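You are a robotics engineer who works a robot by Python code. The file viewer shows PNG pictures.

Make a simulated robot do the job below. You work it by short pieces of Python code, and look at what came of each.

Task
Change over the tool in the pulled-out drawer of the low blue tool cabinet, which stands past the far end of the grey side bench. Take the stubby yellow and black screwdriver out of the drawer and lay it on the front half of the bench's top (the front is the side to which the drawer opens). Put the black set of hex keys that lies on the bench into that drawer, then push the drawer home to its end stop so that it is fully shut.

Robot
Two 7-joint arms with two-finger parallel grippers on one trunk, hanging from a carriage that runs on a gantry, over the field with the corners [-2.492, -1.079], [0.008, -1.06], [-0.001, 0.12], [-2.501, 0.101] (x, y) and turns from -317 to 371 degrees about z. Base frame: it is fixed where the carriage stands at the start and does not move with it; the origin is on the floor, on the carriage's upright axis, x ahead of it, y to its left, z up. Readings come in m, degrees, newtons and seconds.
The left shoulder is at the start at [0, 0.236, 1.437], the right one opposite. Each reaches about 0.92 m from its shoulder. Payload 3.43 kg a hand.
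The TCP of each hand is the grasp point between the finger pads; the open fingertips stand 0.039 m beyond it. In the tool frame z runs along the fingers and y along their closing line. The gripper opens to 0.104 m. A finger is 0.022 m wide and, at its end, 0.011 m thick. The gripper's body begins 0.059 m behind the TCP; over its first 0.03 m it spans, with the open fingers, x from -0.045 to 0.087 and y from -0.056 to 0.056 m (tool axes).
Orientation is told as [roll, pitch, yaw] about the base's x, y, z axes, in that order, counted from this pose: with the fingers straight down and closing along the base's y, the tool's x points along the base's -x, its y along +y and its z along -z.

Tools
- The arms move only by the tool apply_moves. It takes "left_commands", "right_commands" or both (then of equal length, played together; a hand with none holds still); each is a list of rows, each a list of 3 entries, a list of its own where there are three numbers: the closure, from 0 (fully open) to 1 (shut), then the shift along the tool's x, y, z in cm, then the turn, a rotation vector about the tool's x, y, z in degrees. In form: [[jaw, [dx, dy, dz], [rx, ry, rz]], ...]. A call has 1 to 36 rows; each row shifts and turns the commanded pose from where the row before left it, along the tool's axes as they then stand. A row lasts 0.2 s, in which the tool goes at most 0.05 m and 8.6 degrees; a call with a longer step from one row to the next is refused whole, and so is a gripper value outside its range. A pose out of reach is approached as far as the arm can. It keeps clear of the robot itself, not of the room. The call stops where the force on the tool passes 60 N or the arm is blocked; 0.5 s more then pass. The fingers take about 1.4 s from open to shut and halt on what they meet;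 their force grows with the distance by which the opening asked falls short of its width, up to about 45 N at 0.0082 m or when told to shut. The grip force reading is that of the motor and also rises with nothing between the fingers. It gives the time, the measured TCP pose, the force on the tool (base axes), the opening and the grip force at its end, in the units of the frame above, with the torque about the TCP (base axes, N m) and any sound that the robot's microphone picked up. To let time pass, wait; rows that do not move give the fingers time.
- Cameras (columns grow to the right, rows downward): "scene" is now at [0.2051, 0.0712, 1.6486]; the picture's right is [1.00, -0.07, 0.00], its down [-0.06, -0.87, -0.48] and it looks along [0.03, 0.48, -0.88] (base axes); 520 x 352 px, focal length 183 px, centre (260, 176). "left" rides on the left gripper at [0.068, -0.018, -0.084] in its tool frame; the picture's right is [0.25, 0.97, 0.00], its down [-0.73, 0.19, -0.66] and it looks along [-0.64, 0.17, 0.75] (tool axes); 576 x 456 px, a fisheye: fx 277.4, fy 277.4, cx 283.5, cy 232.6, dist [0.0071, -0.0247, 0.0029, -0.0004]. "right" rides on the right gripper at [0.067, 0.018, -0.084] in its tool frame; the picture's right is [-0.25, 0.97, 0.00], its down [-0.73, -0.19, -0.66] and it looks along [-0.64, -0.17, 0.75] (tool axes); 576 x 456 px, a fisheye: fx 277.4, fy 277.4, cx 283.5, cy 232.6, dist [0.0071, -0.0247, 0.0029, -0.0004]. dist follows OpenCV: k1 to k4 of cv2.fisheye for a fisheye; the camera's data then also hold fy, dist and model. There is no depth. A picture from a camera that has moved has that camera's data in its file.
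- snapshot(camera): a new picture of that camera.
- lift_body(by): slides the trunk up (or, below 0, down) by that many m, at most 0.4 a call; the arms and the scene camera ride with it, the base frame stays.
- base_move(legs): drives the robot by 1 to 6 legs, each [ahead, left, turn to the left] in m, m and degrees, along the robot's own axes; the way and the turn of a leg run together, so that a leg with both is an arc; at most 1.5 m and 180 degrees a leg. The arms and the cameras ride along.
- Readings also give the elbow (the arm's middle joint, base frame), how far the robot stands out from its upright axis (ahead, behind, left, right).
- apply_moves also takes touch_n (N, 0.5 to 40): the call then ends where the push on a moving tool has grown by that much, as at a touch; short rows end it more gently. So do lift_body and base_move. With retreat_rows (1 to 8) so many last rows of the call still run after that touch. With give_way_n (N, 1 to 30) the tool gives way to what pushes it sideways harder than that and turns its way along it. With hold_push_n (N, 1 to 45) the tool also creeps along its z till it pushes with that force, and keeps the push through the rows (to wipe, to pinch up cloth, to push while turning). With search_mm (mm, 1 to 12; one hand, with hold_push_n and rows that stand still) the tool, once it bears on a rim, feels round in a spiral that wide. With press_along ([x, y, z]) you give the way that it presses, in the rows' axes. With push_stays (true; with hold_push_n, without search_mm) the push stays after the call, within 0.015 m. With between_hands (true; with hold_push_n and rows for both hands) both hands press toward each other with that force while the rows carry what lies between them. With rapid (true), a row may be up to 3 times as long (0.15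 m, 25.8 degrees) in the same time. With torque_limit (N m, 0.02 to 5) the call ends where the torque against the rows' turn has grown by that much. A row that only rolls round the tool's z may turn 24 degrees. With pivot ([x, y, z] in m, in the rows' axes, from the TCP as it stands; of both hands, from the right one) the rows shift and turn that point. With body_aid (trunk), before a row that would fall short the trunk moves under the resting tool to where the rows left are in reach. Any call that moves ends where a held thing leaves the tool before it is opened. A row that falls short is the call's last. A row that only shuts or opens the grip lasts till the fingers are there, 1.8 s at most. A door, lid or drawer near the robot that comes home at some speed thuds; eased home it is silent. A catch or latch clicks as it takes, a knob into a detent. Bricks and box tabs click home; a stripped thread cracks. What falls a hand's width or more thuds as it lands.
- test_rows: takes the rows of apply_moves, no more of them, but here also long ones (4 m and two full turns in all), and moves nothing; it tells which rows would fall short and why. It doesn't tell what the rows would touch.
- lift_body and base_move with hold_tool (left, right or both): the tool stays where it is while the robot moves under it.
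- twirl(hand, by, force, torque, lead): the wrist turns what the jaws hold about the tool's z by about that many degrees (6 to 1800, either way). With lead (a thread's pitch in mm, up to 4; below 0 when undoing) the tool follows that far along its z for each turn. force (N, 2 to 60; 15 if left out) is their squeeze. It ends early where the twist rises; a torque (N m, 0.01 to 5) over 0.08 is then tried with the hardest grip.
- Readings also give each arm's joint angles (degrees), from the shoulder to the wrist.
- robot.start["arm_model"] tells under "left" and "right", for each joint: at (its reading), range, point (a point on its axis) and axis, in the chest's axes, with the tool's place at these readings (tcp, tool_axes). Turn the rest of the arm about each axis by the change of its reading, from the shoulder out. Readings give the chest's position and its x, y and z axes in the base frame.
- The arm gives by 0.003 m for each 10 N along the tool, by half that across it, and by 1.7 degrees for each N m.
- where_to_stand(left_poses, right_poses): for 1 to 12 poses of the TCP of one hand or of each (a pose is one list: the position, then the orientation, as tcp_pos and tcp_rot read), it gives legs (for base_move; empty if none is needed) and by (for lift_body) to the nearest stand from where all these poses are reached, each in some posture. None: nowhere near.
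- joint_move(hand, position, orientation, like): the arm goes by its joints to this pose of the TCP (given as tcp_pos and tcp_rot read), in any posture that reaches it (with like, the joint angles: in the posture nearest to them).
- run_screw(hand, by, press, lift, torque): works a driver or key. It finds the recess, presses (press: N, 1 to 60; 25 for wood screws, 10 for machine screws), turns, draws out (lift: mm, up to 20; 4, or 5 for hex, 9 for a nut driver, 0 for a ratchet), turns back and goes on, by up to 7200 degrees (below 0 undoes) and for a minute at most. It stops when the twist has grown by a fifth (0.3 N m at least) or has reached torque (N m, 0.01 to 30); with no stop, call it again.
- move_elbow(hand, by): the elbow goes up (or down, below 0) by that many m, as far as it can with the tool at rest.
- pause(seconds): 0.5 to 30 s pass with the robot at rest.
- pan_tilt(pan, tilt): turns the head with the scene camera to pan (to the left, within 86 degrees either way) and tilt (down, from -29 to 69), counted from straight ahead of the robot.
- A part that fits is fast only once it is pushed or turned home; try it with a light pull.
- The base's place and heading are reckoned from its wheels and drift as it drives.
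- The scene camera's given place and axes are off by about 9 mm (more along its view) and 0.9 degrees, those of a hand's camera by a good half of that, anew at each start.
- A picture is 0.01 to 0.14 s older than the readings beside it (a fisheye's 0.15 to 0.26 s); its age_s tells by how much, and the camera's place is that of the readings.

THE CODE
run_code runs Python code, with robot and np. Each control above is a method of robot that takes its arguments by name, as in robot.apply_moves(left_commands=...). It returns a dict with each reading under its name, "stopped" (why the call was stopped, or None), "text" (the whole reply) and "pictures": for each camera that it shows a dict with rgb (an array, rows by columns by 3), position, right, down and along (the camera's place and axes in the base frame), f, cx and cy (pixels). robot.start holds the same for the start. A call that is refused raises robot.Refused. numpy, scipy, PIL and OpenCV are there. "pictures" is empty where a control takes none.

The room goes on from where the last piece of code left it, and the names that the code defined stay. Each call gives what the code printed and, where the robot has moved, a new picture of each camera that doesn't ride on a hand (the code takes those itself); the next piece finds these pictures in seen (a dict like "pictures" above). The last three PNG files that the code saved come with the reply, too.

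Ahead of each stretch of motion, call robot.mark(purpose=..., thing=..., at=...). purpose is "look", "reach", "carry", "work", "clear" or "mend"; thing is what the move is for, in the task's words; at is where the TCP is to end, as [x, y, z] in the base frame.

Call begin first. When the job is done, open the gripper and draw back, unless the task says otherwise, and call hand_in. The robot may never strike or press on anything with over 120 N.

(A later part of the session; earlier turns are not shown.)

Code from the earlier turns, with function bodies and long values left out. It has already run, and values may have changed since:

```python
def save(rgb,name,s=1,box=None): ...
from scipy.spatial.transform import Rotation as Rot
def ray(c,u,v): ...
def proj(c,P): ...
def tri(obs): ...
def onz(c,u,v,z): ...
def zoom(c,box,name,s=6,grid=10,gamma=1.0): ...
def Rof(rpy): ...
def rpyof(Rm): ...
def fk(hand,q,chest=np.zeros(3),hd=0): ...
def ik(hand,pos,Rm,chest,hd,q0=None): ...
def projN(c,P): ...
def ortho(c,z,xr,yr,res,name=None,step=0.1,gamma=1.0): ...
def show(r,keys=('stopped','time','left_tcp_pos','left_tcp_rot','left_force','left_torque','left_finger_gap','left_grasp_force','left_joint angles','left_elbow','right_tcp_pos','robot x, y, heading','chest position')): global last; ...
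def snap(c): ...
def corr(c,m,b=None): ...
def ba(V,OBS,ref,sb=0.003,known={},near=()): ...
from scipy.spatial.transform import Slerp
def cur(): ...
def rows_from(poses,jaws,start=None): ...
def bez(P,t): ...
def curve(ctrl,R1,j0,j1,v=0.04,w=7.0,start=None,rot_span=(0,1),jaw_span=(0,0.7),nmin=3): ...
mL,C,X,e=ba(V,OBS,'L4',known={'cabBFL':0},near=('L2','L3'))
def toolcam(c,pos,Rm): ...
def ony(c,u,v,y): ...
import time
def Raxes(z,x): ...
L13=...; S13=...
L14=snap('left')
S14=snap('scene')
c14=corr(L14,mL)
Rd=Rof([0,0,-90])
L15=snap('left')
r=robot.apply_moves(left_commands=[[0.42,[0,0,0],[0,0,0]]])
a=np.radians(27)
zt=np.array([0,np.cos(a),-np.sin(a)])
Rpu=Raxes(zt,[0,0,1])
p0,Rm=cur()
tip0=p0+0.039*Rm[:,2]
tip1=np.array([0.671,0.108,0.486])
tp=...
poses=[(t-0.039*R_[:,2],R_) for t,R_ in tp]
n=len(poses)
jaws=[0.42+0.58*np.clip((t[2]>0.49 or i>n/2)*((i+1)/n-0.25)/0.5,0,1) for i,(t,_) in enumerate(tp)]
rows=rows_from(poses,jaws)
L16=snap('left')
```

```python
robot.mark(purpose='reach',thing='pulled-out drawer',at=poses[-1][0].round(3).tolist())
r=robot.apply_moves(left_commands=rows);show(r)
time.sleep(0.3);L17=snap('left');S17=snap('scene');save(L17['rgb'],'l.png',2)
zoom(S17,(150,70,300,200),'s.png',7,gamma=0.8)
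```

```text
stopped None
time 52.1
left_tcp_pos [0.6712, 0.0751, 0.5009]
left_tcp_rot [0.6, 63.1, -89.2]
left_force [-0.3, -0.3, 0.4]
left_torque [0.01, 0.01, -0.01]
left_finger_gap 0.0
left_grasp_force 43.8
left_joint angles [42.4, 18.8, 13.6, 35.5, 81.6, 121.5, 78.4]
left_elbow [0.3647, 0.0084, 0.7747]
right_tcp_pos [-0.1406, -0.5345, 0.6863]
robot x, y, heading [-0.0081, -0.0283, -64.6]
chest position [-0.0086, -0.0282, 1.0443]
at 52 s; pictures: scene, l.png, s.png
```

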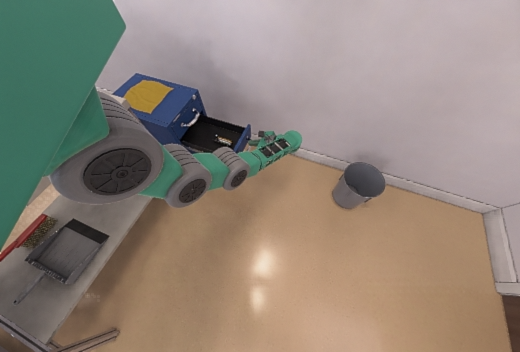

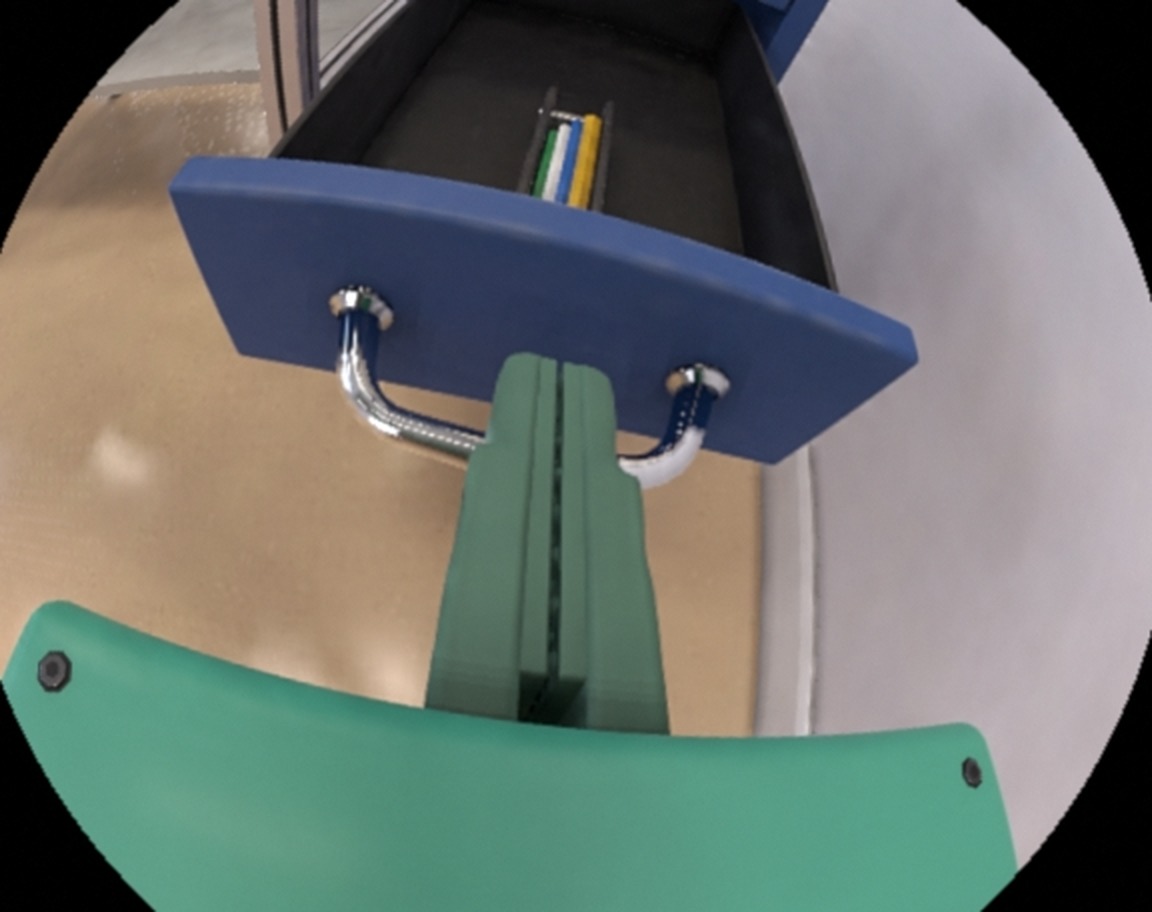

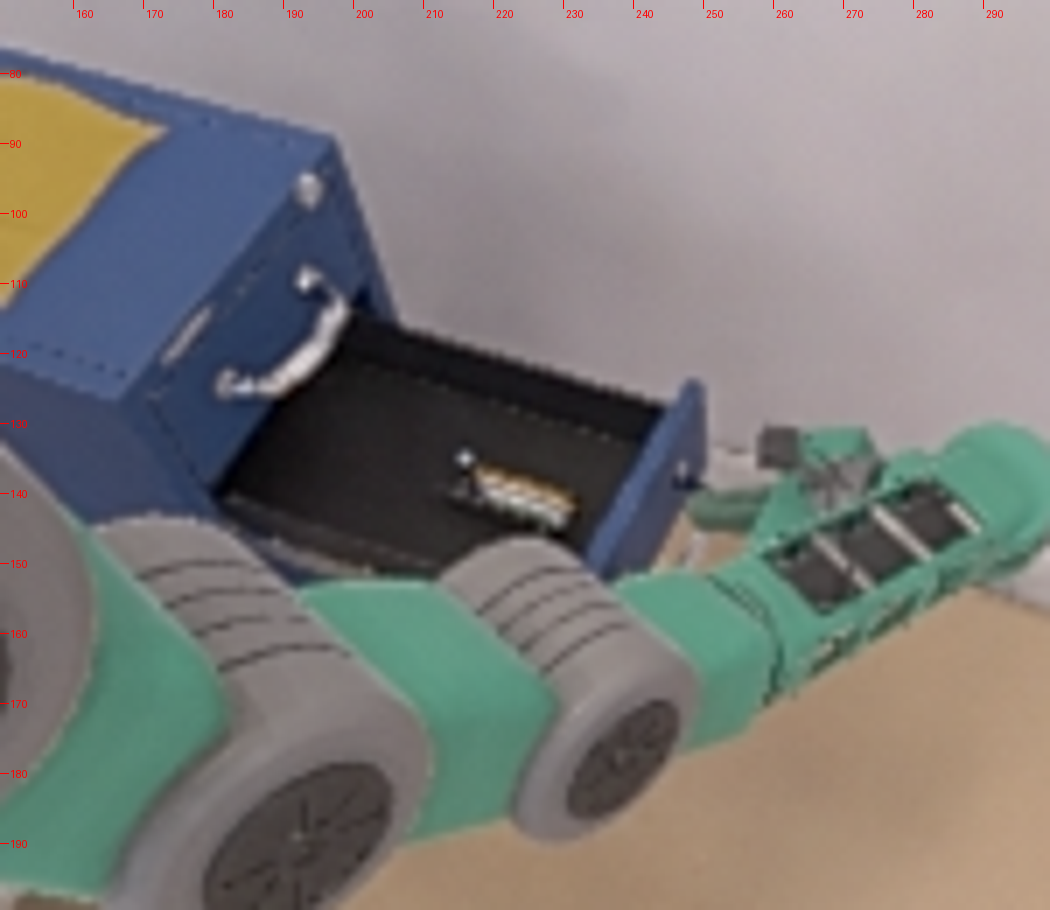

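```python
c17=corr(L17,mL)
print(tri([(c17,458.5,180),(c14,483,212),(corr(L13,mL),378,103)]))
for n,uv in {'TL':(84.5,94),'TR':(458.5,180),'BL':(119,177),'BR':(386,232),'hL':(180.5,155),'hR':(349,191)}.items(): print(n,ony(c17,*uv,0.133))
print('bar',ony(c17,235,220,0.092))
p0,Rm=cur();print('tip',p0+0.039*Rm[:,2])
print(tri([(c17,235,220),(c14,352,182)]))
```

```text
(array([0.7853, 0.1339, 0.4978]), [0.0016, 0.0017, 0.0006])
TL [0.5516 0.133  0.4969]
TR [0.7834 0.133  0.4973]
BL [0.5499 0.133  0.4044]
BR [0.7829 0.133  0.4049]
hL [0.6104 0.133  0.4494]
hR [0.7247 0.133  0.4505]
bar [0.6548 0.092  0.4576]
tip [0.67112278 0.10988051 0.48325601]
(array([0.6522, 0.0913, 0.4556]), [0.0029, 0.0029])
at 52 s; pictures: none, as the robot has not moved
```

```python
robot.mark(purpose='work',thing='pulled-out drawer',at=[0.669,0.395,0.488])
p0,Rm=cur();tip0=p0+0.039*Rm[:,2]
st=np.array([0.5,0.7,0.8,0.9,1.2,1.6]+[2.0]*9+[1.8,1.5,1.2,0.9,0.6])/100
ys=tip0[1]+np.cumsum(st);print(ys[-1])
sl=Slerp([0,1],Rot.from_matrix([Rm,Rpu]));poses=[]
for y in ys:
    f=float(np.clip((y-tip0[1])/0.018,0,1));R_=sl(f).as_matrix()
    t=np.array([tip0[0]+(0.669-tip0[0])*f,y,tip0[2]+(0.471-tip0[2])*f]);poses.append((t-0.039*R_[:,2],R_))
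rows=rows_from(poses,[1.0]*len(poses))
t=robot.test_rows(left_commands=rows)['text'];print(t)
if 'every row is in reach' in t:
    r=robot.apply_moves(left_commands=rows);show(r);print(r['text'][-400:])
time.sleep(0.3);L18=snap('left');S18=snap('scene');save(L18['rgb'],'l.png',2)
zoom(S18,(150,70,300,200),'s.png',7,gamma=0.8)
```

```text
0.4068805087488742
every row is in reach
stopped None
time 56.4
left_tcp_pos [0.6714, 0.3678, 0.4893]
left_tcp_rot [-0.5, 62.9, -90.6]
left_force [-1.0, -2.8, 0.4]
left_torque [0.05, 0.0, 0.08]
left_finger_gap 0.0
left_grasp_force 44.8
left_joint angles [77.0, 13.2, 12.6, 43.4, 88.4, 82.7, 79.8]
left_elbow [0.3405, 0.1053, 0.7579]
right_tcp_pos [-0.1424, -0.5351, 0.6868]
robot x, y, heading [-0.0081, -0.0283, -64.6]
chest position [-0.0087, -0.0286, 1.0443]
]
right_elbow: [-0.2136, -0.1798, 0.7829]
left joints allow a turn about the tool's z of: [260.0, -90.0]
trunk travel left (down, up): [-0.058, 0.582]
robot x, y, heading: [-0.0081, -0.0283, -64.6]
stands out: [0.456, 0.147, 0.817, 0.404]
chest position: [-0.0087, -0.0286, 1.0443]
chest axes: [[0.4322, -0.9018, 0.0003], [0.9018, 0.4322, -0.0004], [0.0002, 0.0005, 1.0]]
head pan, tilt: [85.9, 61.3]
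at 56 s; pictures: scene, l.png, s.png
```

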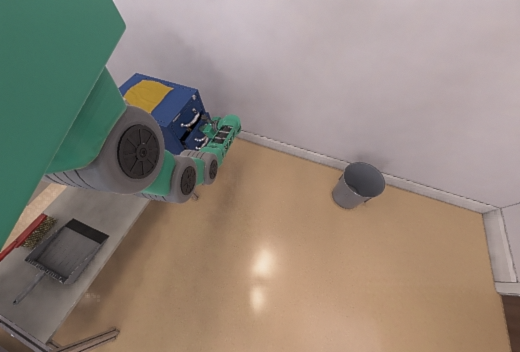

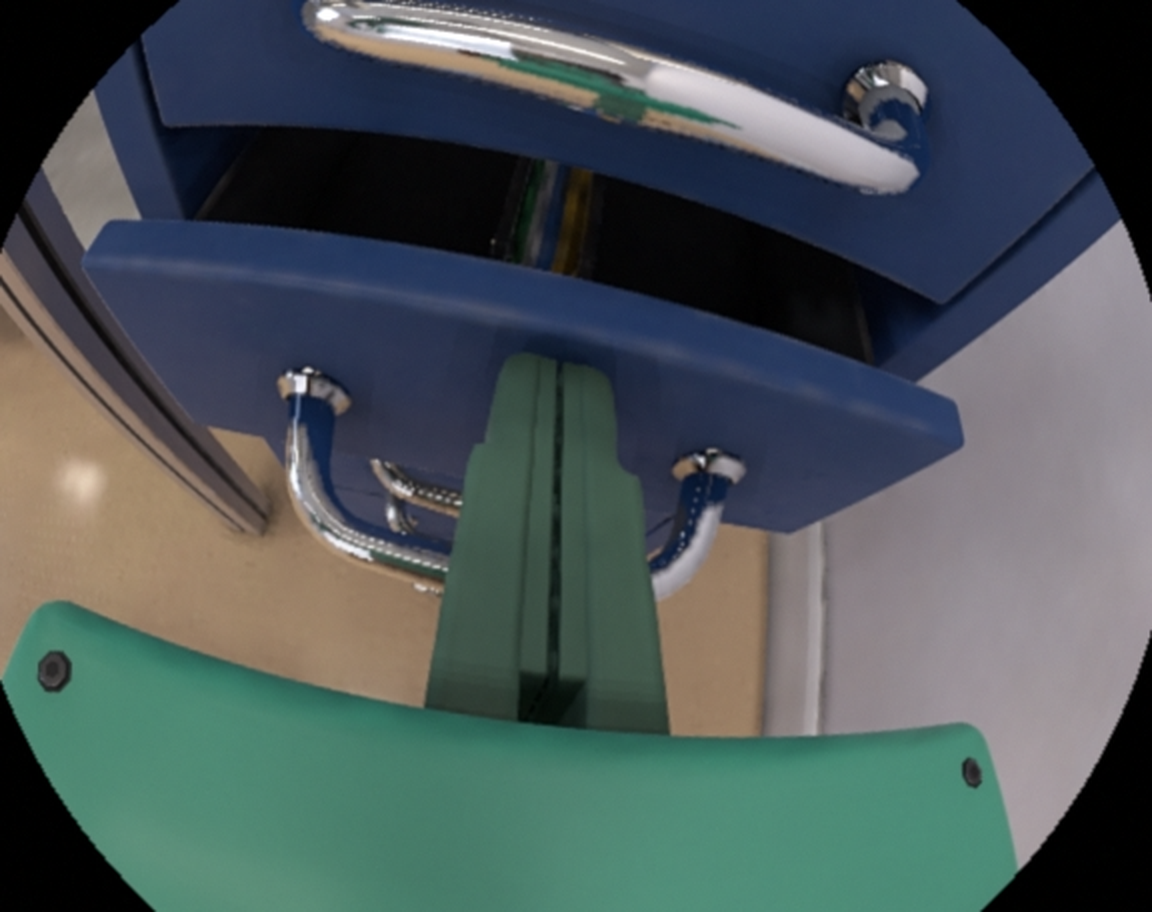

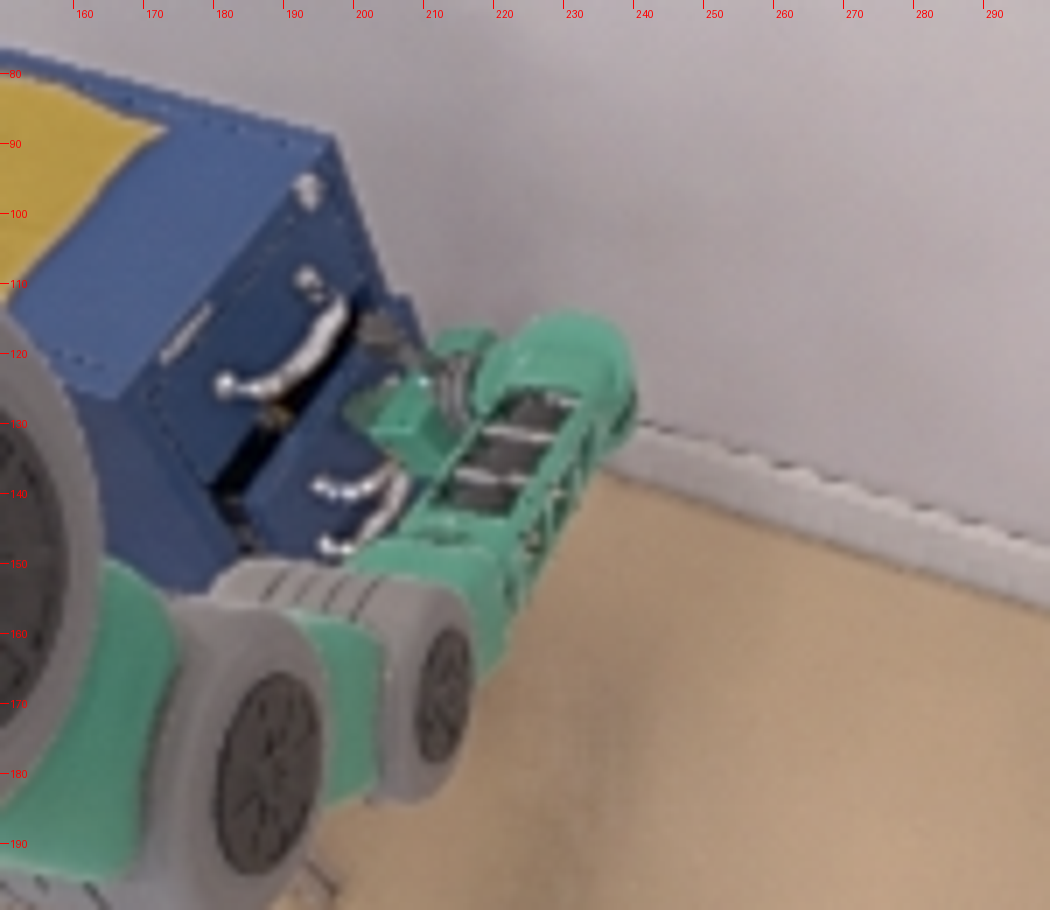

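```python
p0,Rm=cur()
d=(Rm.T@np.array([0,0.3,0])).tolist()
r=robot.apply_moves(left_commands=[[1.0,d,[0,0,0]]]*14,touch_n=15);show(r);print(r['text'][:300])
time.sleep(0.3);L19=snap('left');S19=snap('scene');save(L19['rgb'],'l.png',2)
zoom(S19,(150,70,300,200),'s.png',7,gamma=0.8)
```

```text
stopped None
time 59.5
left_tcp_pos [0.6715, 0.4116, 0.4906]
left_tcp_rot [-0.5, 62.9, -90.6]
left_force [0.2, -0.8, 0.4]
left_torque [0.05, -0.05, 0.04]
left_finger_gap 0.0
left_grasp_force 44.4
left_joint angles [81.9, 17.1, 10.7, 40.3, 89.0, 77.0, 81.3]
left_elbow [0.3522, 0.1195, 0.765]
right_tcp_pos [-0.1422, -0.5352, 0.6869]
robot x, y, heading [-0.0081, -0.0283, -64.6]
chest position [-0.0099, -0.0293, 1.0444]
heard click
time: 59.5
left_tcp_pos: [0.6715, 0.4116, 0.4906]
left_tcp_rot: [-0.5, 62.9, -90.6]
left_force: [0.2, -0.8, 0.4]
left_torque: [0.05, -0.05, 0.04]
left_finger_gap: 0.0
left_grasp_force: 44.4
left_joint angles: [81.9, 17.1, 10.7, 40.3, 89.0, 77.0, 81.3]
left_elbow: [0.3522, 0.1195, 0.765]
right_tcp_po
at 60 s; pictures: scene, l.png, s.png
```

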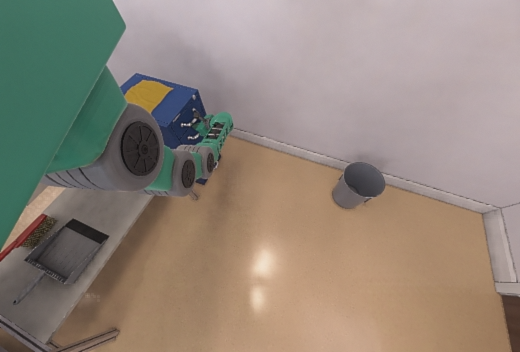

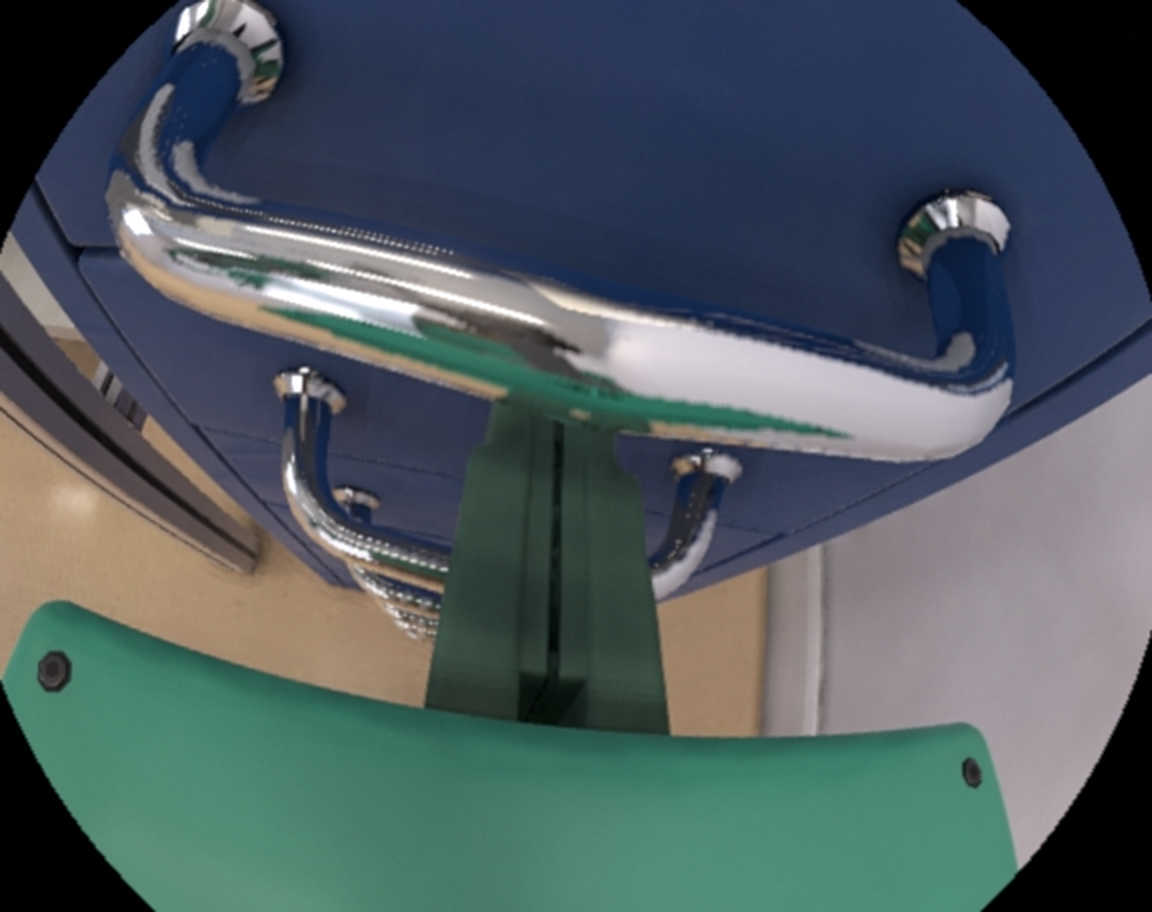

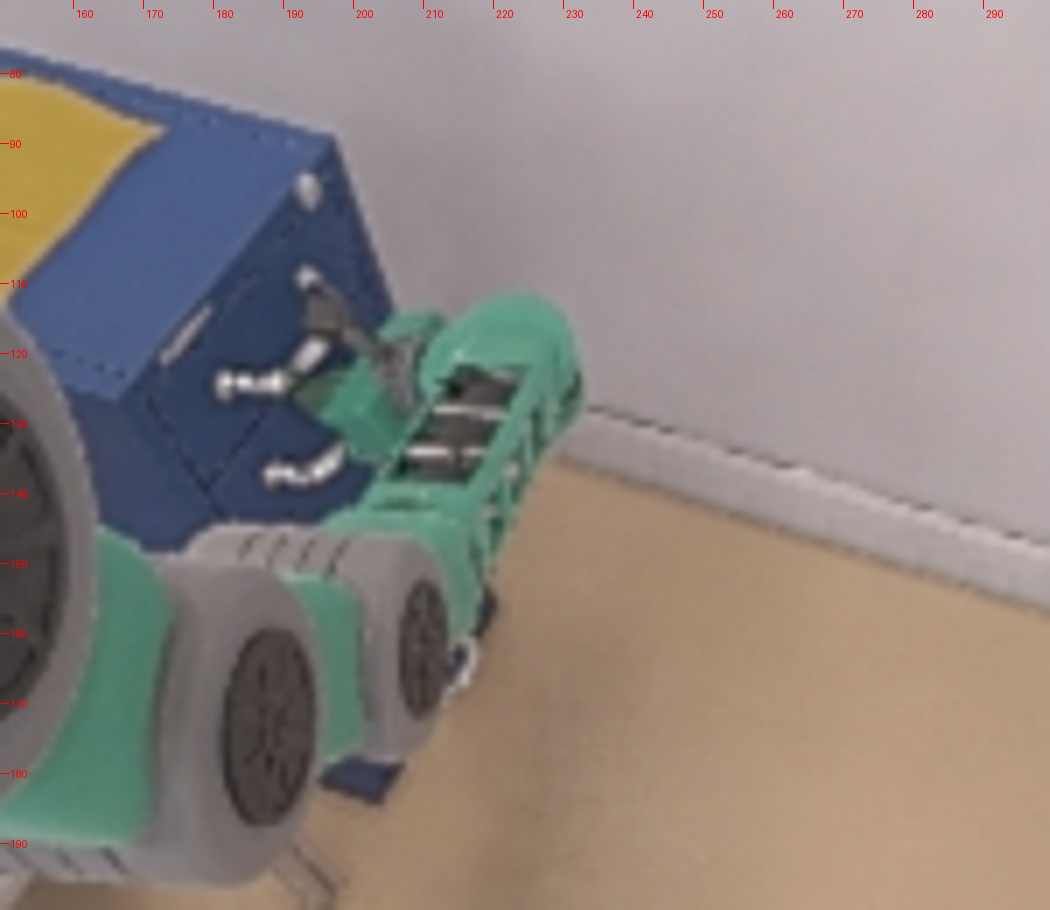

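```python
p0,Rm=cur()
d=(Rm.T@np.array([0,0.15,0])).tolist()
r=robot.apply_moves(left_commands=[[1.0,d,[0,0,0]]]*8,touch_n=10);show(r)
time.sleep(0.3);L20=snap('left');save(L20['rgb'],'l.png',2)
```

```text
stopped stopped in row 6 (left hand): the force on the tool changed by as much as was asked; the commanded pose now lies on the row's line, as far along as the tool got
time 61.3
left_tcp_pos [0.6715, 0.4118, 0.4906]
left_tcp_rot [-0.5, 62.9, -90.7]
left_force [0.7, -6.4, -0.6]
left_torque [-0.01, 0.01, -0.02]
left_finger_gap 0.0
left_grasp_force 39.1
left_joint angles [82.1, 16.8, 10.8, 40.5, 89.3, 76.7, 80.9]
left_elbow [0.3521, 0.1201, 0.7651]
right_tcp_pos [-0.1405, -0.5371, 0.6872]
robot x, y, heading [-0.0081, -0.0282, -64.6]
chest position [-0.0082, -0.0306, 1.0445]
at 61 s; pictures: scene, l.png
```

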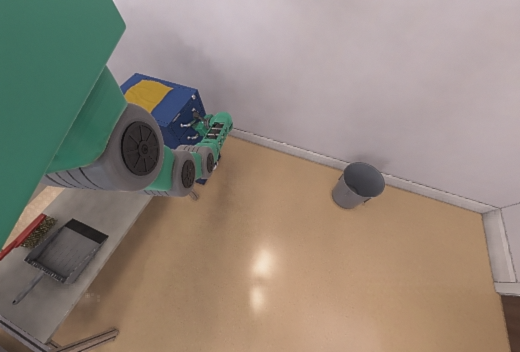

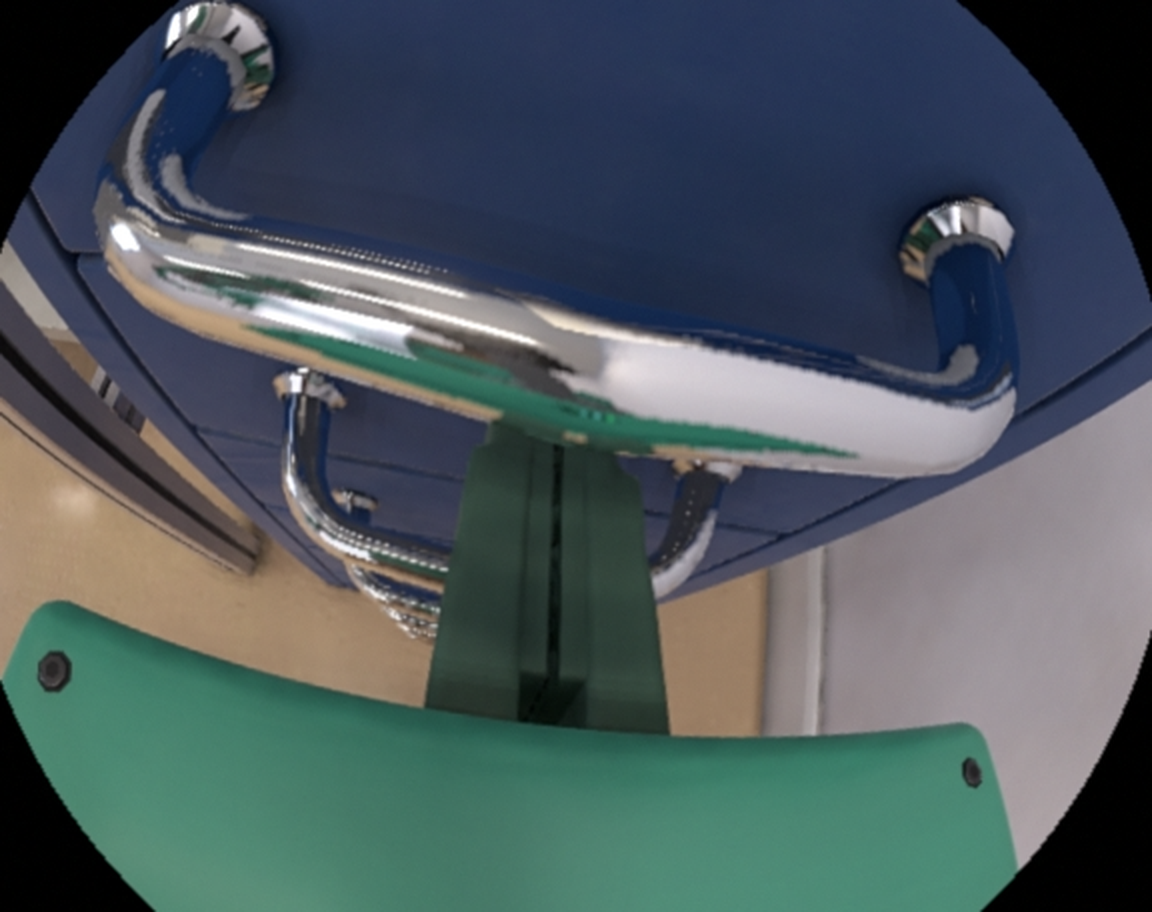

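```python
p0,Rm=cur();pe=np.array([0.66,0.24,0.57])
robot.mark(purpose='clear',thing='drawer',at=pe.tolist())
rows,poses=curve([p0+[0,-0.09,0.02],pe],Rm,1.0,0.0,v=0.028,jaw_span=(0.35,1.0))
print([p_.round(3).tolist() for p_,_ in poses],[round(r_[0],2) for r_ in rows])
r=robot.apply_moves(left_commands=rows);show(r)
time.sleep(0.8);L21=snap('left');S21=snap('scene');save(L21['rgb'],'l.png',2)
zoom(S21,(110,60,260,200),'s.png',7,gamma=0.7)
R21=snap('right');save(R21['rgb'],'r.png',1.5)
```

```text
[[0.671, 0.399, 0.494], [0.671, 0.381, 0.499], [0.67, 0.358, 0.506], [0.669, 0.334, 0.516], [0.668, 0.31, 0.527], [0.666, 0.287, 0.54], [0.663, 0.267, 0.552], [0.661, 0.251, 0.562], [0.66, 0.24, 0.57]] [1.0, 1.0, 1.0, 0.88, 0.66, 0.45, 0.26, 0.11, 0.0]
stopped None
time 63.5
left_tcp_pos [0.6613, 0.2426, 0.5682]
left_tcp_rot [0.2, 63.0, -90.0]
left_force [0.4, -0.7, -0.6]
left_torque [-0.02, 0.02, -0.01]
left_finger_gap 0.1034
left_grasp_force 0.1
left_joint angles [61.7, -3.1, 25.3, 61.2, 82.4, 108.4, 62.4]
left_elbow [0.2909, 0.068, 0.7489]
right_tcp_pos [-0.1407, -0.5343, 0.6855]
robot x, y, heading [-0.0081, -0.0283, -64.6]
chest position [-0.0085, -0.0286, 1.0436]
at 64 s; pictures: scene, l.png, s.png, r.png
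```

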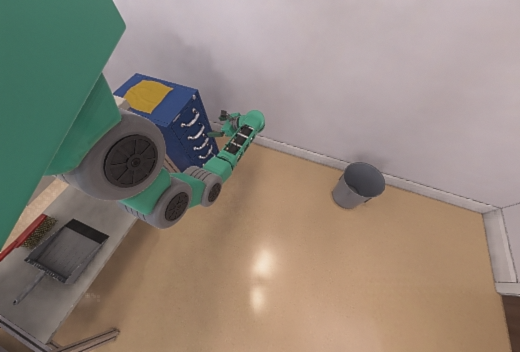

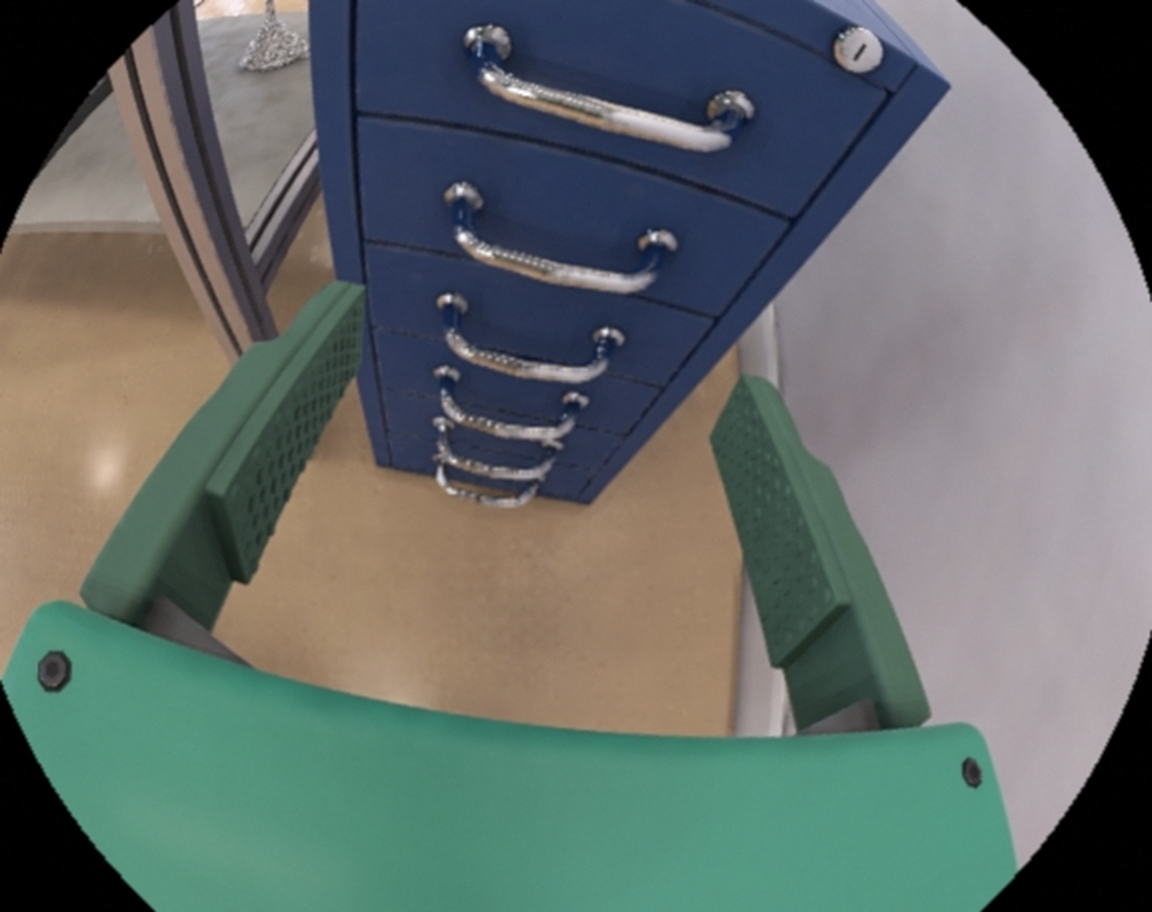

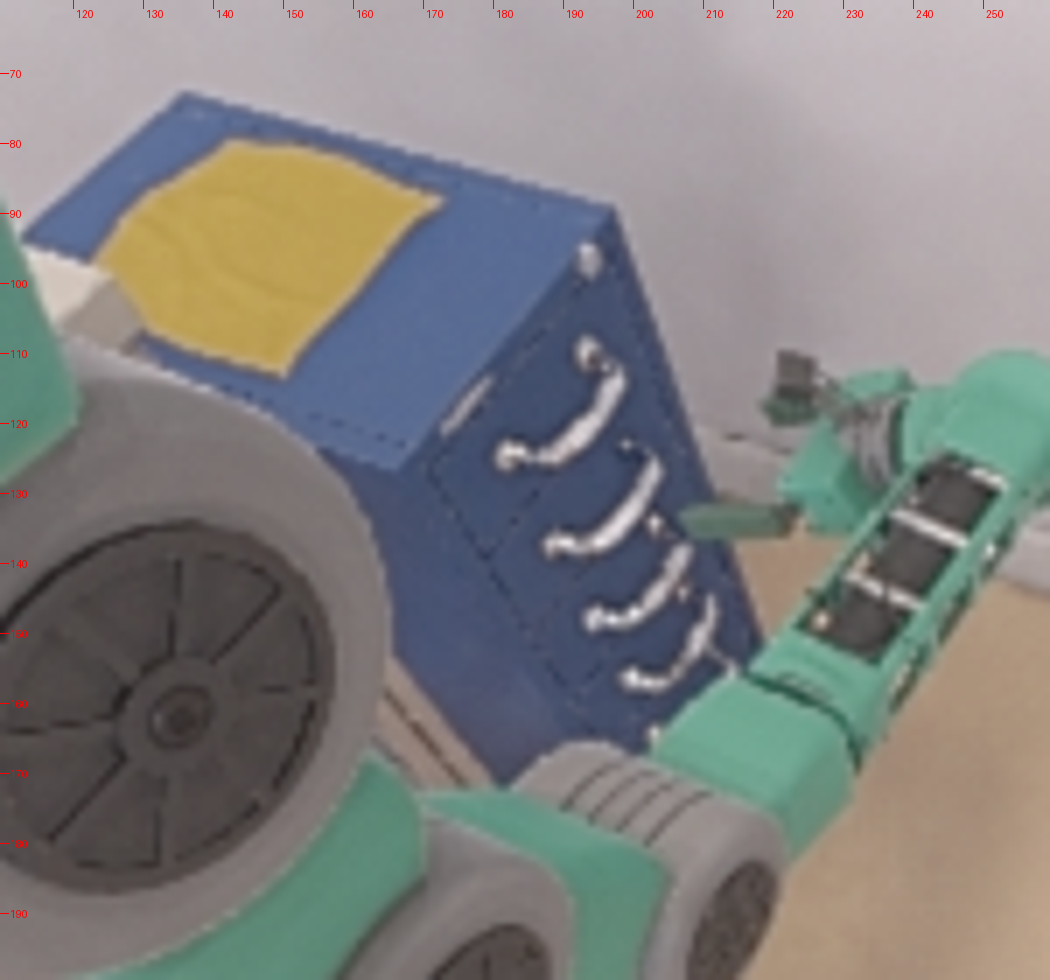

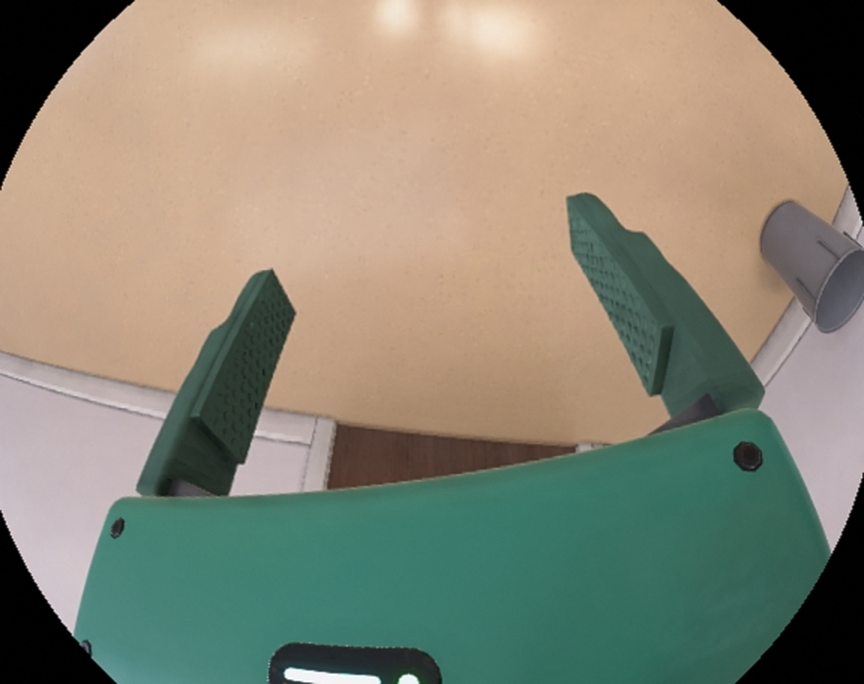

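```python
save(S13['rgb'],'a.png',3)
print(snap('scene')['position'])
```

```text
[ 0.1441 -0.1827  1.2564]
at 64 s; pictures: a.png
```

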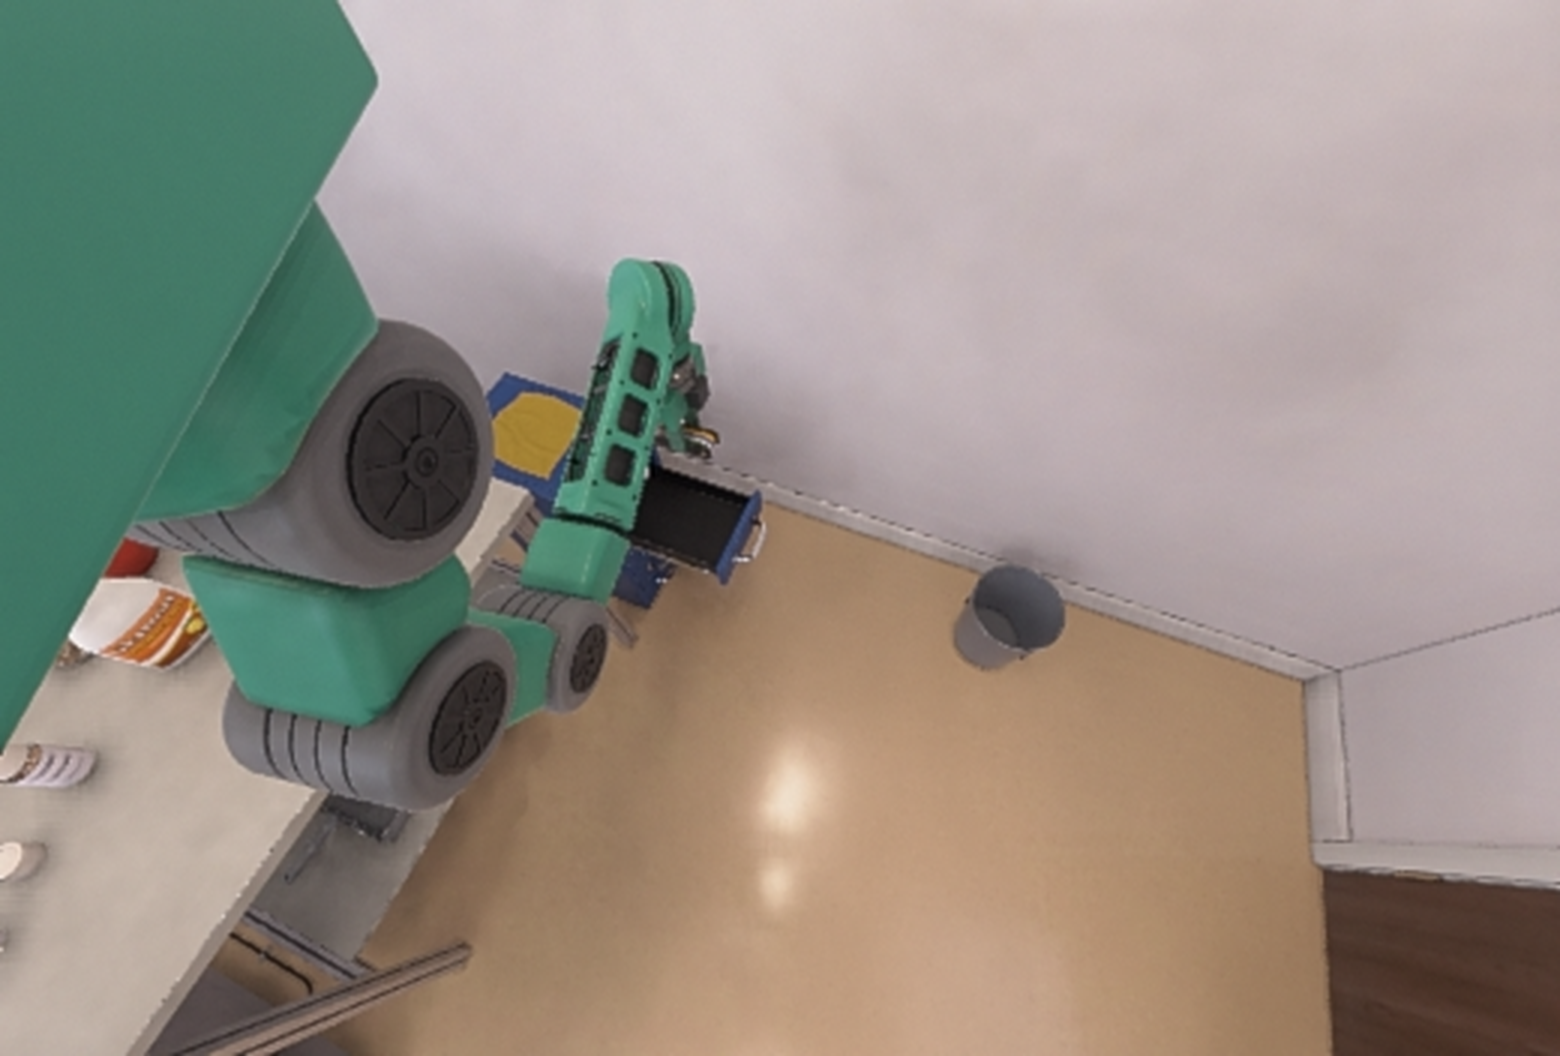

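Request:
hand_in()

```text
Handed in.
```

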